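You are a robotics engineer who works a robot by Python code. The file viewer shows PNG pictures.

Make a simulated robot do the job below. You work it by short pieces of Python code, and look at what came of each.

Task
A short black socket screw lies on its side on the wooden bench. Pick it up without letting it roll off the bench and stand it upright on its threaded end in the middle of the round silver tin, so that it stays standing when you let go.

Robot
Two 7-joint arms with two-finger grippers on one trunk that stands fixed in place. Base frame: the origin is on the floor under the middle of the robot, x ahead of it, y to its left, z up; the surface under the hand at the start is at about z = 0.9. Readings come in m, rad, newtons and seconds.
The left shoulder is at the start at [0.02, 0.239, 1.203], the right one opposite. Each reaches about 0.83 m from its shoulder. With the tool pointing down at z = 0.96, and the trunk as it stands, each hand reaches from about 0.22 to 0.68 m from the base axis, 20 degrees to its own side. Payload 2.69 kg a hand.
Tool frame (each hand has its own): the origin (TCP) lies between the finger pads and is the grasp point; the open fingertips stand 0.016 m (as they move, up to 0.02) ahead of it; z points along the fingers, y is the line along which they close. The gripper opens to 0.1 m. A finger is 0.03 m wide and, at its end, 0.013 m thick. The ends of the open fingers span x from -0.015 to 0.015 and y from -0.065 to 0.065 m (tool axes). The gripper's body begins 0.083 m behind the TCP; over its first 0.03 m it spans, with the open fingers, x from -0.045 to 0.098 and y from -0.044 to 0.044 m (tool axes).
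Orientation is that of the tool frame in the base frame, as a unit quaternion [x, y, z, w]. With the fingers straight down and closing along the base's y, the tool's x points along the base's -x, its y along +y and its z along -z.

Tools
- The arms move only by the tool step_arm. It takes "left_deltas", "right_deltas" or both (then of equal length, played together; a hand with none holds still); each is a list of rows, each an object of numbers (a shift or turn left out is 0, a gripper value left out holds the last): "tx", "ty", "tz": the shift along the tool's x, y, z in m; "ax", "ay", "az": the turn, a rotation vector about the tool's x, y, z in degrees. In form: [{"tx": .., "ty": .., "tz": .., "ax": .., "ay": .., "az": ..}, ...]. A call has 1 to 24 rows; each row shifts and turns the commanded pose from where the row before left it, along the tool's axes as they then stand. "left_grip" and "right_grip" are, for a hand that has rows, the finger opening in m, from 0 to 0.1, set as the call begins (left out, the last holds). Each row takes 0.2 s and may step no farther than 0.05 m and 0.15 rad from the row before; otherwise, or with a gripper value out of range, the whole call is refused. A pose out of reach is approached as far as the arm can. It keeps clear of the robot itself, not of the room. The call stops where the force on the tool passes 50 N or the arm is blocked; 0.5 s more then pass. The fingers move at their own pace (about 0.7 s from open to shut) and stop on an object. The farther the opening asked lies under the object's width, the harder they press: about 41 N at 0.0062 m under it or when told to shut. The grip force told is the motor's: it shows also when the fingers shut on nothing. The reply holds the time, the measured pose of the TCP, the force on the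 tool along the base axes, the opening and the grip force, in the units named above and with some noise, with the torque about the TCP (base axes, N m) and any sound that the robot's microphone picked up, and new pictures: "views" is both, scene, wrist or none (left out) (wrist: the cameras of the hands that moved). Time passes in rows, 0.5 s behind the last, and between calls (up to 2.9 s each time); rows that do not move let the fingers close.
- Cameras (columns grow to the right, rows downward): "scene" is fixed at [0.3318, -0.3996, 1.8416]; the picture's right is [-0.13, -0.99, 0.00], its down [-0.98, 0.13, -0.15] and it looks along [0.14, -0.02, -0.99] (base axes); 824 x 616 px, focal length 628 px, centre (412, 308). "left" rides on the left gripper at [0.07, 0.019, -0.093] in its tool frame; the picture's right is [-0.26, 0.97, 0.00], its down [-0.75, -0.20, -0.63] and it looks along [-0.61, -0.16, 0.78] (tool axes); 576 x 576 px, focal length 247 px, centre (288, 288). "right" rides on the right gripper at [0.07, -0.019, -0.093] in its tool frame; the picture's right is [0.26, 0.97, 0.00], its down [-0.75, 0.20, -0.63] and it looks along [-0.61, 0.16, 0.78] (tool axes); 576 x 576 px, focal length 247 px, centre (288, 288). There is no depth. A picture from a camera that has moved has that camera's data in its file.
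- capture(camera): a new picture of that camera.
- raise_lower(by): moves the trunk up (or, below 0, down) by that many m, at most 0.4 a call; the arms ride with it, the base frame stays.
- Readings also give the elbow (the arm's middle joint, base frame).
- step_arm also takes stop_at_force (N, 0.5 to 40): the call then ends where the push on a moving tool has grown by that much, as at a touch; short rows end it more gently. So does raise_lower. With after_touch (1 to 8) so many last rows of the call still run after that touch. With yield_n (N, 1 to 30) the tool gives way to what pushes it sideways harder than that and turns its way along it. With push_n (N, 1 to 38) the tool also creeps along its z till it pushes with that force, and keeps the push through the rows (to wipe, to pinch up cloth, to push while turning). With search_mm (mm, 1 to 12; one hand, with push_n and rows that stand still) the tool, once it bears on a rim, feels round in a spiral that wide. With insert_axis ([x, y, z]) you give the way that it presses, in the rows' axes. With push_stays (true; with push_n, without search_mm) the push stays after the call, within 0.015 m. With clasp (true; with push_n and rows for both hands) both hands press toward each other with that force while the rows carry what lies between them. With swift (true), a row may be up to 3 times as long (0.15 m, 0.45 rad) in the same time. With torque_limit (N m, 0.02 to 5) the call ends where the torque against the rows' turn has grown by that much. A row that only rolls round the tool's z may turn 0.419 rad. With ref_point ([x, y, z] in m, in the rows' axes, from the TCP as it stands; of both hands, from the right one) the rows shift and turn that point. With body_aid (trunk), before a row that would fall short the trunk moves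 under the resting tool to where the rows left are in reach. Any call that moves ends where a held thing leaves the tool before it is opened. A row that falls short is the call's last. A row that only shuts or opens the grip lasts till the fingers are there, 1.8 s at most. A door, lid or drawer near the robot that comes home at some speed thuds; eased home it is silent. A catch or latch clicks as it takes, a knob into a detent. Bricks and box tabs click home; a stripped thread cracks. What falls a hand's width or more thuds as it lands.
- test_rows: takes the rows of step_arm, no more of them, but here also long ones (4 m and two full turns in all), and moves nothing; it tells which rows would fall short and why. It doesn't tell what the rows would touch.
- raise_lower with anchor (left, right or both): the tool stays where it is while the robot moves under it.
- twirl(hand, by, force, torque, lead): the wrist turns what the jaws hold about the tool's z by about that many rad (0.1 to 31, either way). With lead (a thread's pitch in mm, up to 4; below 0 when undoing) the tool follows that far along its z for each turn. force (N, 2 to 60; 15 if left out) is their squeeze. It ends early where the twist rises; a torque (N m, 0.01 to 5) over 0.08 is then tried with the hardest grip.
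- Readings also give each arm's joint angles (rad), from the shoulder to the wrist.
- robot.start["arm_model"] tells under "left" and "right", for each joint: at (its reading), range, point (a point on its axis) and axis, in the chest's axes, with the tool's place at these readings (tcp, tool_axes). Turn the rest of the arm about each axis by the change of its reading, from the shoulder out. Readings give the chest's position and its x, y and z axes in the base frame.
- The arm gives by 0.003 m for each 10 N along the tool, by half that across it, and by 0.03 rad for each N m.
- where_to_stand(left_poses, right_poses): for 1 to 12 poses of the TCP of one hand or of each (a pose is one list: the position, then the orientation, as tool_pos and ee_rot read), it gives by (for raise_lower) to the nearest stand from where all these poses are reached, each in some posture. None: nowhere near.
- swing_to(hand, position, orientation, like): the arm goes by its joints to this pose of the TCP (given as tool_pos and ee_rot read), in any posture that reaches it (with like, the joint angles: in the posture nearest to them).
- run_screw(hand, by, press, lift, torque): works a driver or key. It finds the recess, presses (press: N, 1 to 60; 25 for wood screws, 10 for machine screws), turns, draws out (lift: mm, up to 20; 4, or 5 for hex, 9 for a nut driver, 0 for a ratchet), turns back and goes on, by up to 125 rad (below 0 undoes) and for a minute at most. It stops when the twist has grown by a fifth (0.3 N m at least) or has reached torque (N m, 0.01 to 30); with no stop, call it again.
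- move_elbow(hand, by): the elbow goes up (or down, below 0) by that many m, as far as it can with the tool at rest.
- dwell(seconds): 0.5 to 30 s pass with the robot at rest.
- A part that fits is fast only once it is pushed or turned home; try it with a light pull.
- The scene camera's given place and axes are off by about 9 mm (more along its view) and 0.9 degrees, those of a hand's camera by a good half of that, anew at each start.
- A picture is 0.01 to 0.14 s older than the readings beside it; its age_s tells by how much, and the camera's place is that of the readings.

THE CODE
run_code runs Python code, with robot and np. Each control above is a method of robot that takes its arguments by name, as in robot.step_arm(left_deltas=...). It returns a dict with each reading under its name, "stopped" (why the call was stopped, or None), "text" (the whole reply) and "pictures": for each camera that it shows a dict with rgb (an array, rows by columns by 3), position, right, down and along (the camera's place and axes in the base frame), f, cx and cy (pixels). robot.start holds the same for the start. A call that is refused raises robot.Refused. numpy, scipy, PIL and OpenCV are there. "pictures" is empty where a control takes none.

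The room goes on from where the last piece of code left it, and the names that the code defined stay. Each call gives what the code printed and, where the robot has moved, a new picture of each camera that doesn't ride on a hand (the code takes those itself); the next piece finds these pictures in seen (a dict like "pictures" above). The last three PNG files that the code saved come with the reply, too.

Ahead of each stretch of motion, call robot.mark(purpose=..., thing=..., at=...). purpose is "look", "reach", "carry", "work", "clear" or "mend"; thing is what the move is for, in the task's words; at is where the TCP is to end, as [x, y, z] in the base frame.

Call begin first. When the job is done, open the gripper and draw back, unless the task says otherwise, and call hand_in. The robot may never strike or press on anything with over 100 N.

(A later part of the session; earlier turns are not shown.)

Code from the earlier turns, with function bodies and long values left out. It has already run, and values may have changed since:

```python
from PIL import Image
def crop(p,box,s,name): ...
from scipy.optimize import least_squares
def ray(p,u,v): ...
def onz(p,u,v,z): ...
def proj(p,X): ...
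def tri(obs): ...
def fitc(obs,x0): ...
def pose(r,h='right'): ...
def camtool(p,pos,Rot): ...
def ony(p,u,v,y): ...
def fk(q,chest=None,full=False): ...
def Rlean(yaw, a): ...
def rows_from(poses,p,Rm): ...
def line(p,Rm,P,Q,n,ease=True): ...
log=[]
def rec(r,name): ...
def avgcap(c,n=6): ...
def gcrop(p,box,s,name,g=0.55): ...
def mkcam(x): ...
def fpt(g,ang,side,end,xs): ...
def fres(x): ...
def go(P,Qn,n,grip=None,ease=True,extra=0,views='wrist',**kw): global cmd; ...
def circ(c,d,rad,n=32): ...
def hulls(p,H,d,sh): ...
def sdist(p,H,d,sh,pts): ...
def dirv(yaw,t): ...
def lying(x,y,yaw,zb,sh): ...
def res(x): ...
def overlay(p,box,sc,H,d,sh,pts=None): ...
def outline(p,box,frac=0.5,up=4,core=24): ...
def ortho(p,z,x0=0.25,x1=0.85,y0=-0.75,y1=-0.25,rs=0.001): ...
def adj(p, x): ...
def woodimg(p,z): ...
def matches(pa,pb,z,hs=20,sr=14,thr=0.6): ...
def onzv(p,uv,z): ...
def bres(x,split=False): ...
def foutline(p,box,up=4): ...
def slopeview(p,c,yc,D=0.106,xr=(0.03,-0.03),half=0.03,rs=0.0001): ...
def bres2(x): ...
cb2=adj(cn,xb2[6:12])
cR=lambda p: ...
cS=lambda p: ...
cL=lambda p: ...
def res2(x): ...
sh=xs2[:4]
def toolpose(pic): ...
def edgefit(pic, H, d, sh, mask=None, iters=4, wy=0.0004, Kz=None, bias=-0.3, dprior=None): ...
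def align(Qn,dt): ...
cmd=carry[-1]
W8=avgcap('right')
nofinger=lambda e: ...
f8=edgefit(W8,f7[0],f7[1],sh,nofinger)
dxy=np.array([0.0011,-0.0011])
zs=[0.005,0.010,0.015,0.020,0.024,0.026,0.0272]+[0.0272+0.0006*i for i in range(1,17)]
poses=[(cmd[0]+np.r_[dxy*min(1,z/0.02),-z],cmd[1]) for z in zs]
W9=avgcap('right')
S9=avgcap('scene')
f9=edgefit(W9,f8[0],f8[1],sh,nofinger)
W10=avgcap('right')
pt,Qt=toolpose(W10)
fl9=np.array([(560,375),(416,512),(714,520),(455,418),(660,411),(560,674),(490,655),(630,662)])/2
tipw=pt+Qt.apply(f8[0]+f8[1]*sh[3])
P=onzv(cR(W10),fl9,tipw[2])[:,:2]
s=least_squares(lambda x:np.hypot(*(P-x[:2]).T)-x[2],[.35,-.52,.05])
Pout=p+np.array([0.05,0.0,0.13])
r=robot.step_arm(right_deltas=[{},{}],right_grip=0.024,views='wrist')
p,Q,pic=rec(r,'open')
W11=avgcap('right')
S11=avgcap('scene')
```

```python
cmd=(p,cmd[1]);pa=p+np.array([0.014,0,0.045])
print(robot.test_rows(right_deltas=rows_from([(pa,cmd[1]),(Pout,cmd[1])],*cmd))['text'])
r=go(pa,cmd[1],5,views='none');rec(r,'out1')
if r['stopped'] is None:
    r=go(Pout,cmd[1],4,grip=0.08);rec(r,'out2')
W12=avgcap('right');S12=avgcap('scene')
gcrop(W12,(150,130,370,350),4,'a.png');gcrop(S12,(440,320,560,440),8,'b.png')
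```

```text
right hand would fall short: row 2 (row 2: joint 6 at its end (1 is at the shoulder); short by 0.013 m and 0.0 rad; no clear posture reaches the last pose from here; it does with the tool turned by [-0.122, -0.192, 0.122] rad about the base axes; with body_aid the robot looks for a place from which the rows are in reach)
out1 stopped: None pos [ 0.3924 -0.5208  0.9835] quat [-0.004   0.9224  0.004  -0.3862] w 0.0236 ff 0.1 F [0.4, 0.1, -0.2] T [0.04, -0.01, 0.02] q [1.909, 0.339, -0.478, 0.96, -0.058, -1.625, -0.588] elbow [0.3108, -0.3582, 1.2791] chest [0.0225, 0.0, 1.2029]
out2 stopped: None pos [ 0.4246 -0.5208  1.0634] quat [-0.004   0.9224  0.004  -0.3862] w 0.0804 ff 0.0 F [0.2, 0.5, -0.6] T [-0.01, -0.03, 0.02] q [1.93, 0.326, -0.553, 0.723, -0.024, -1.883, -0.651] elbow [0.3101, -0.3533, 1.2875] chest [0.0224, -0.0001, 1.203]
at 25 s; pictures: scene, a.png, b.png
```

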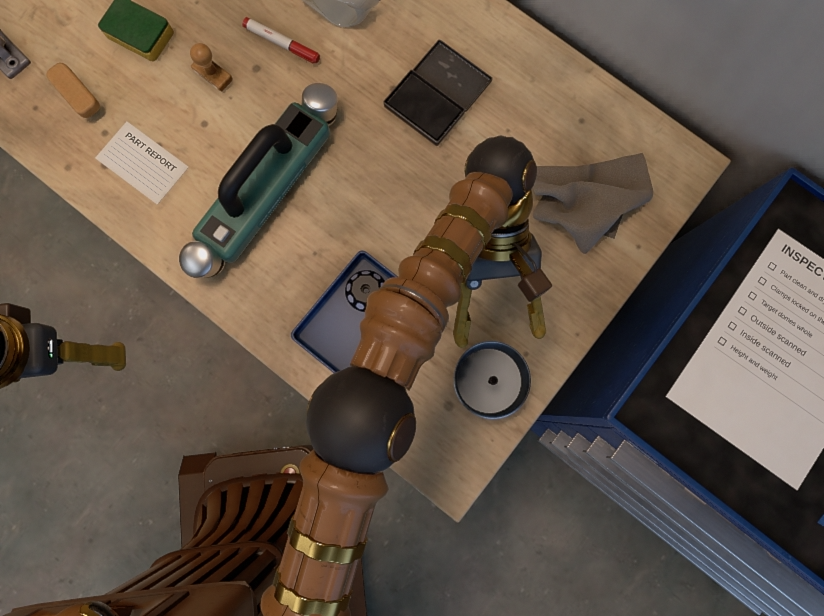

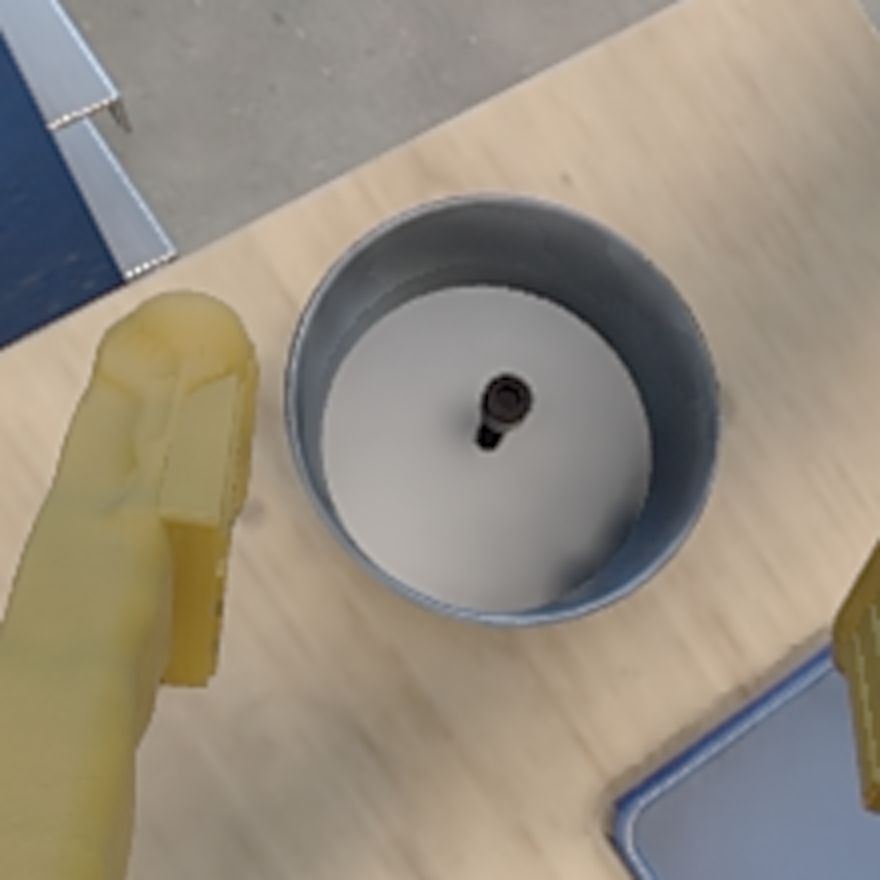

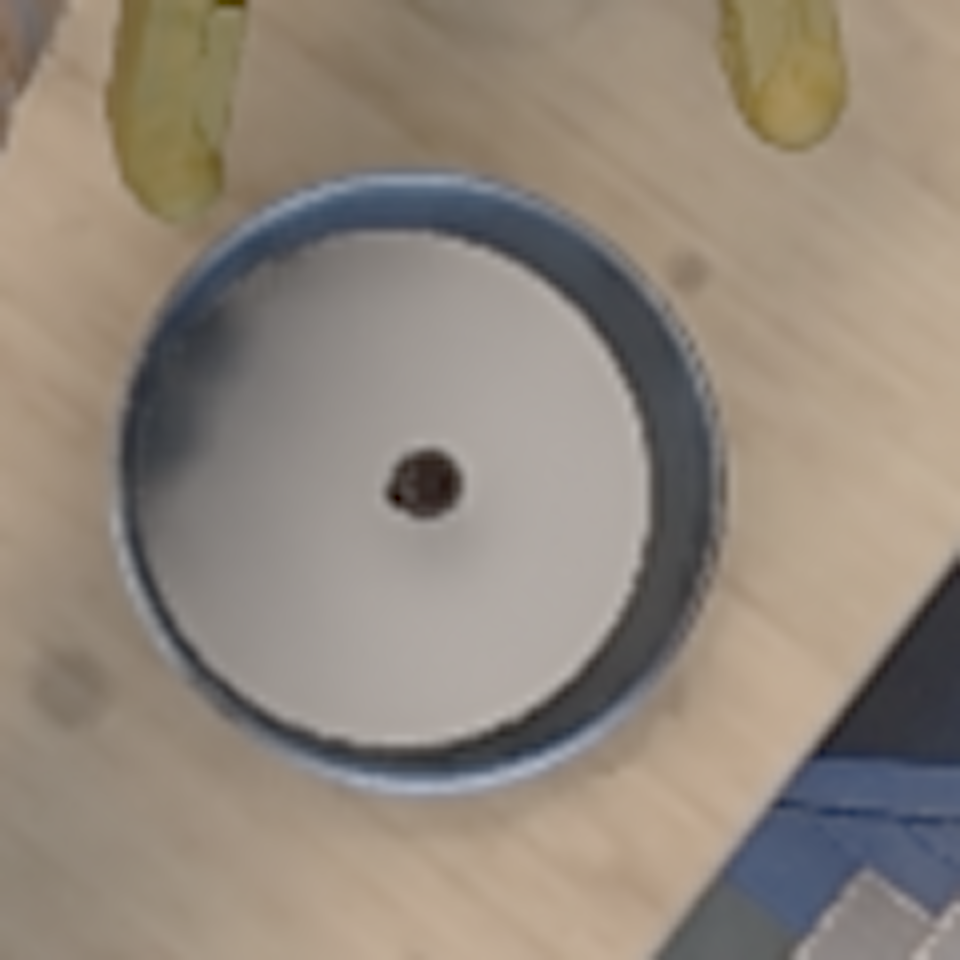

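Request:
hand_in()

```text
Handed in.
```

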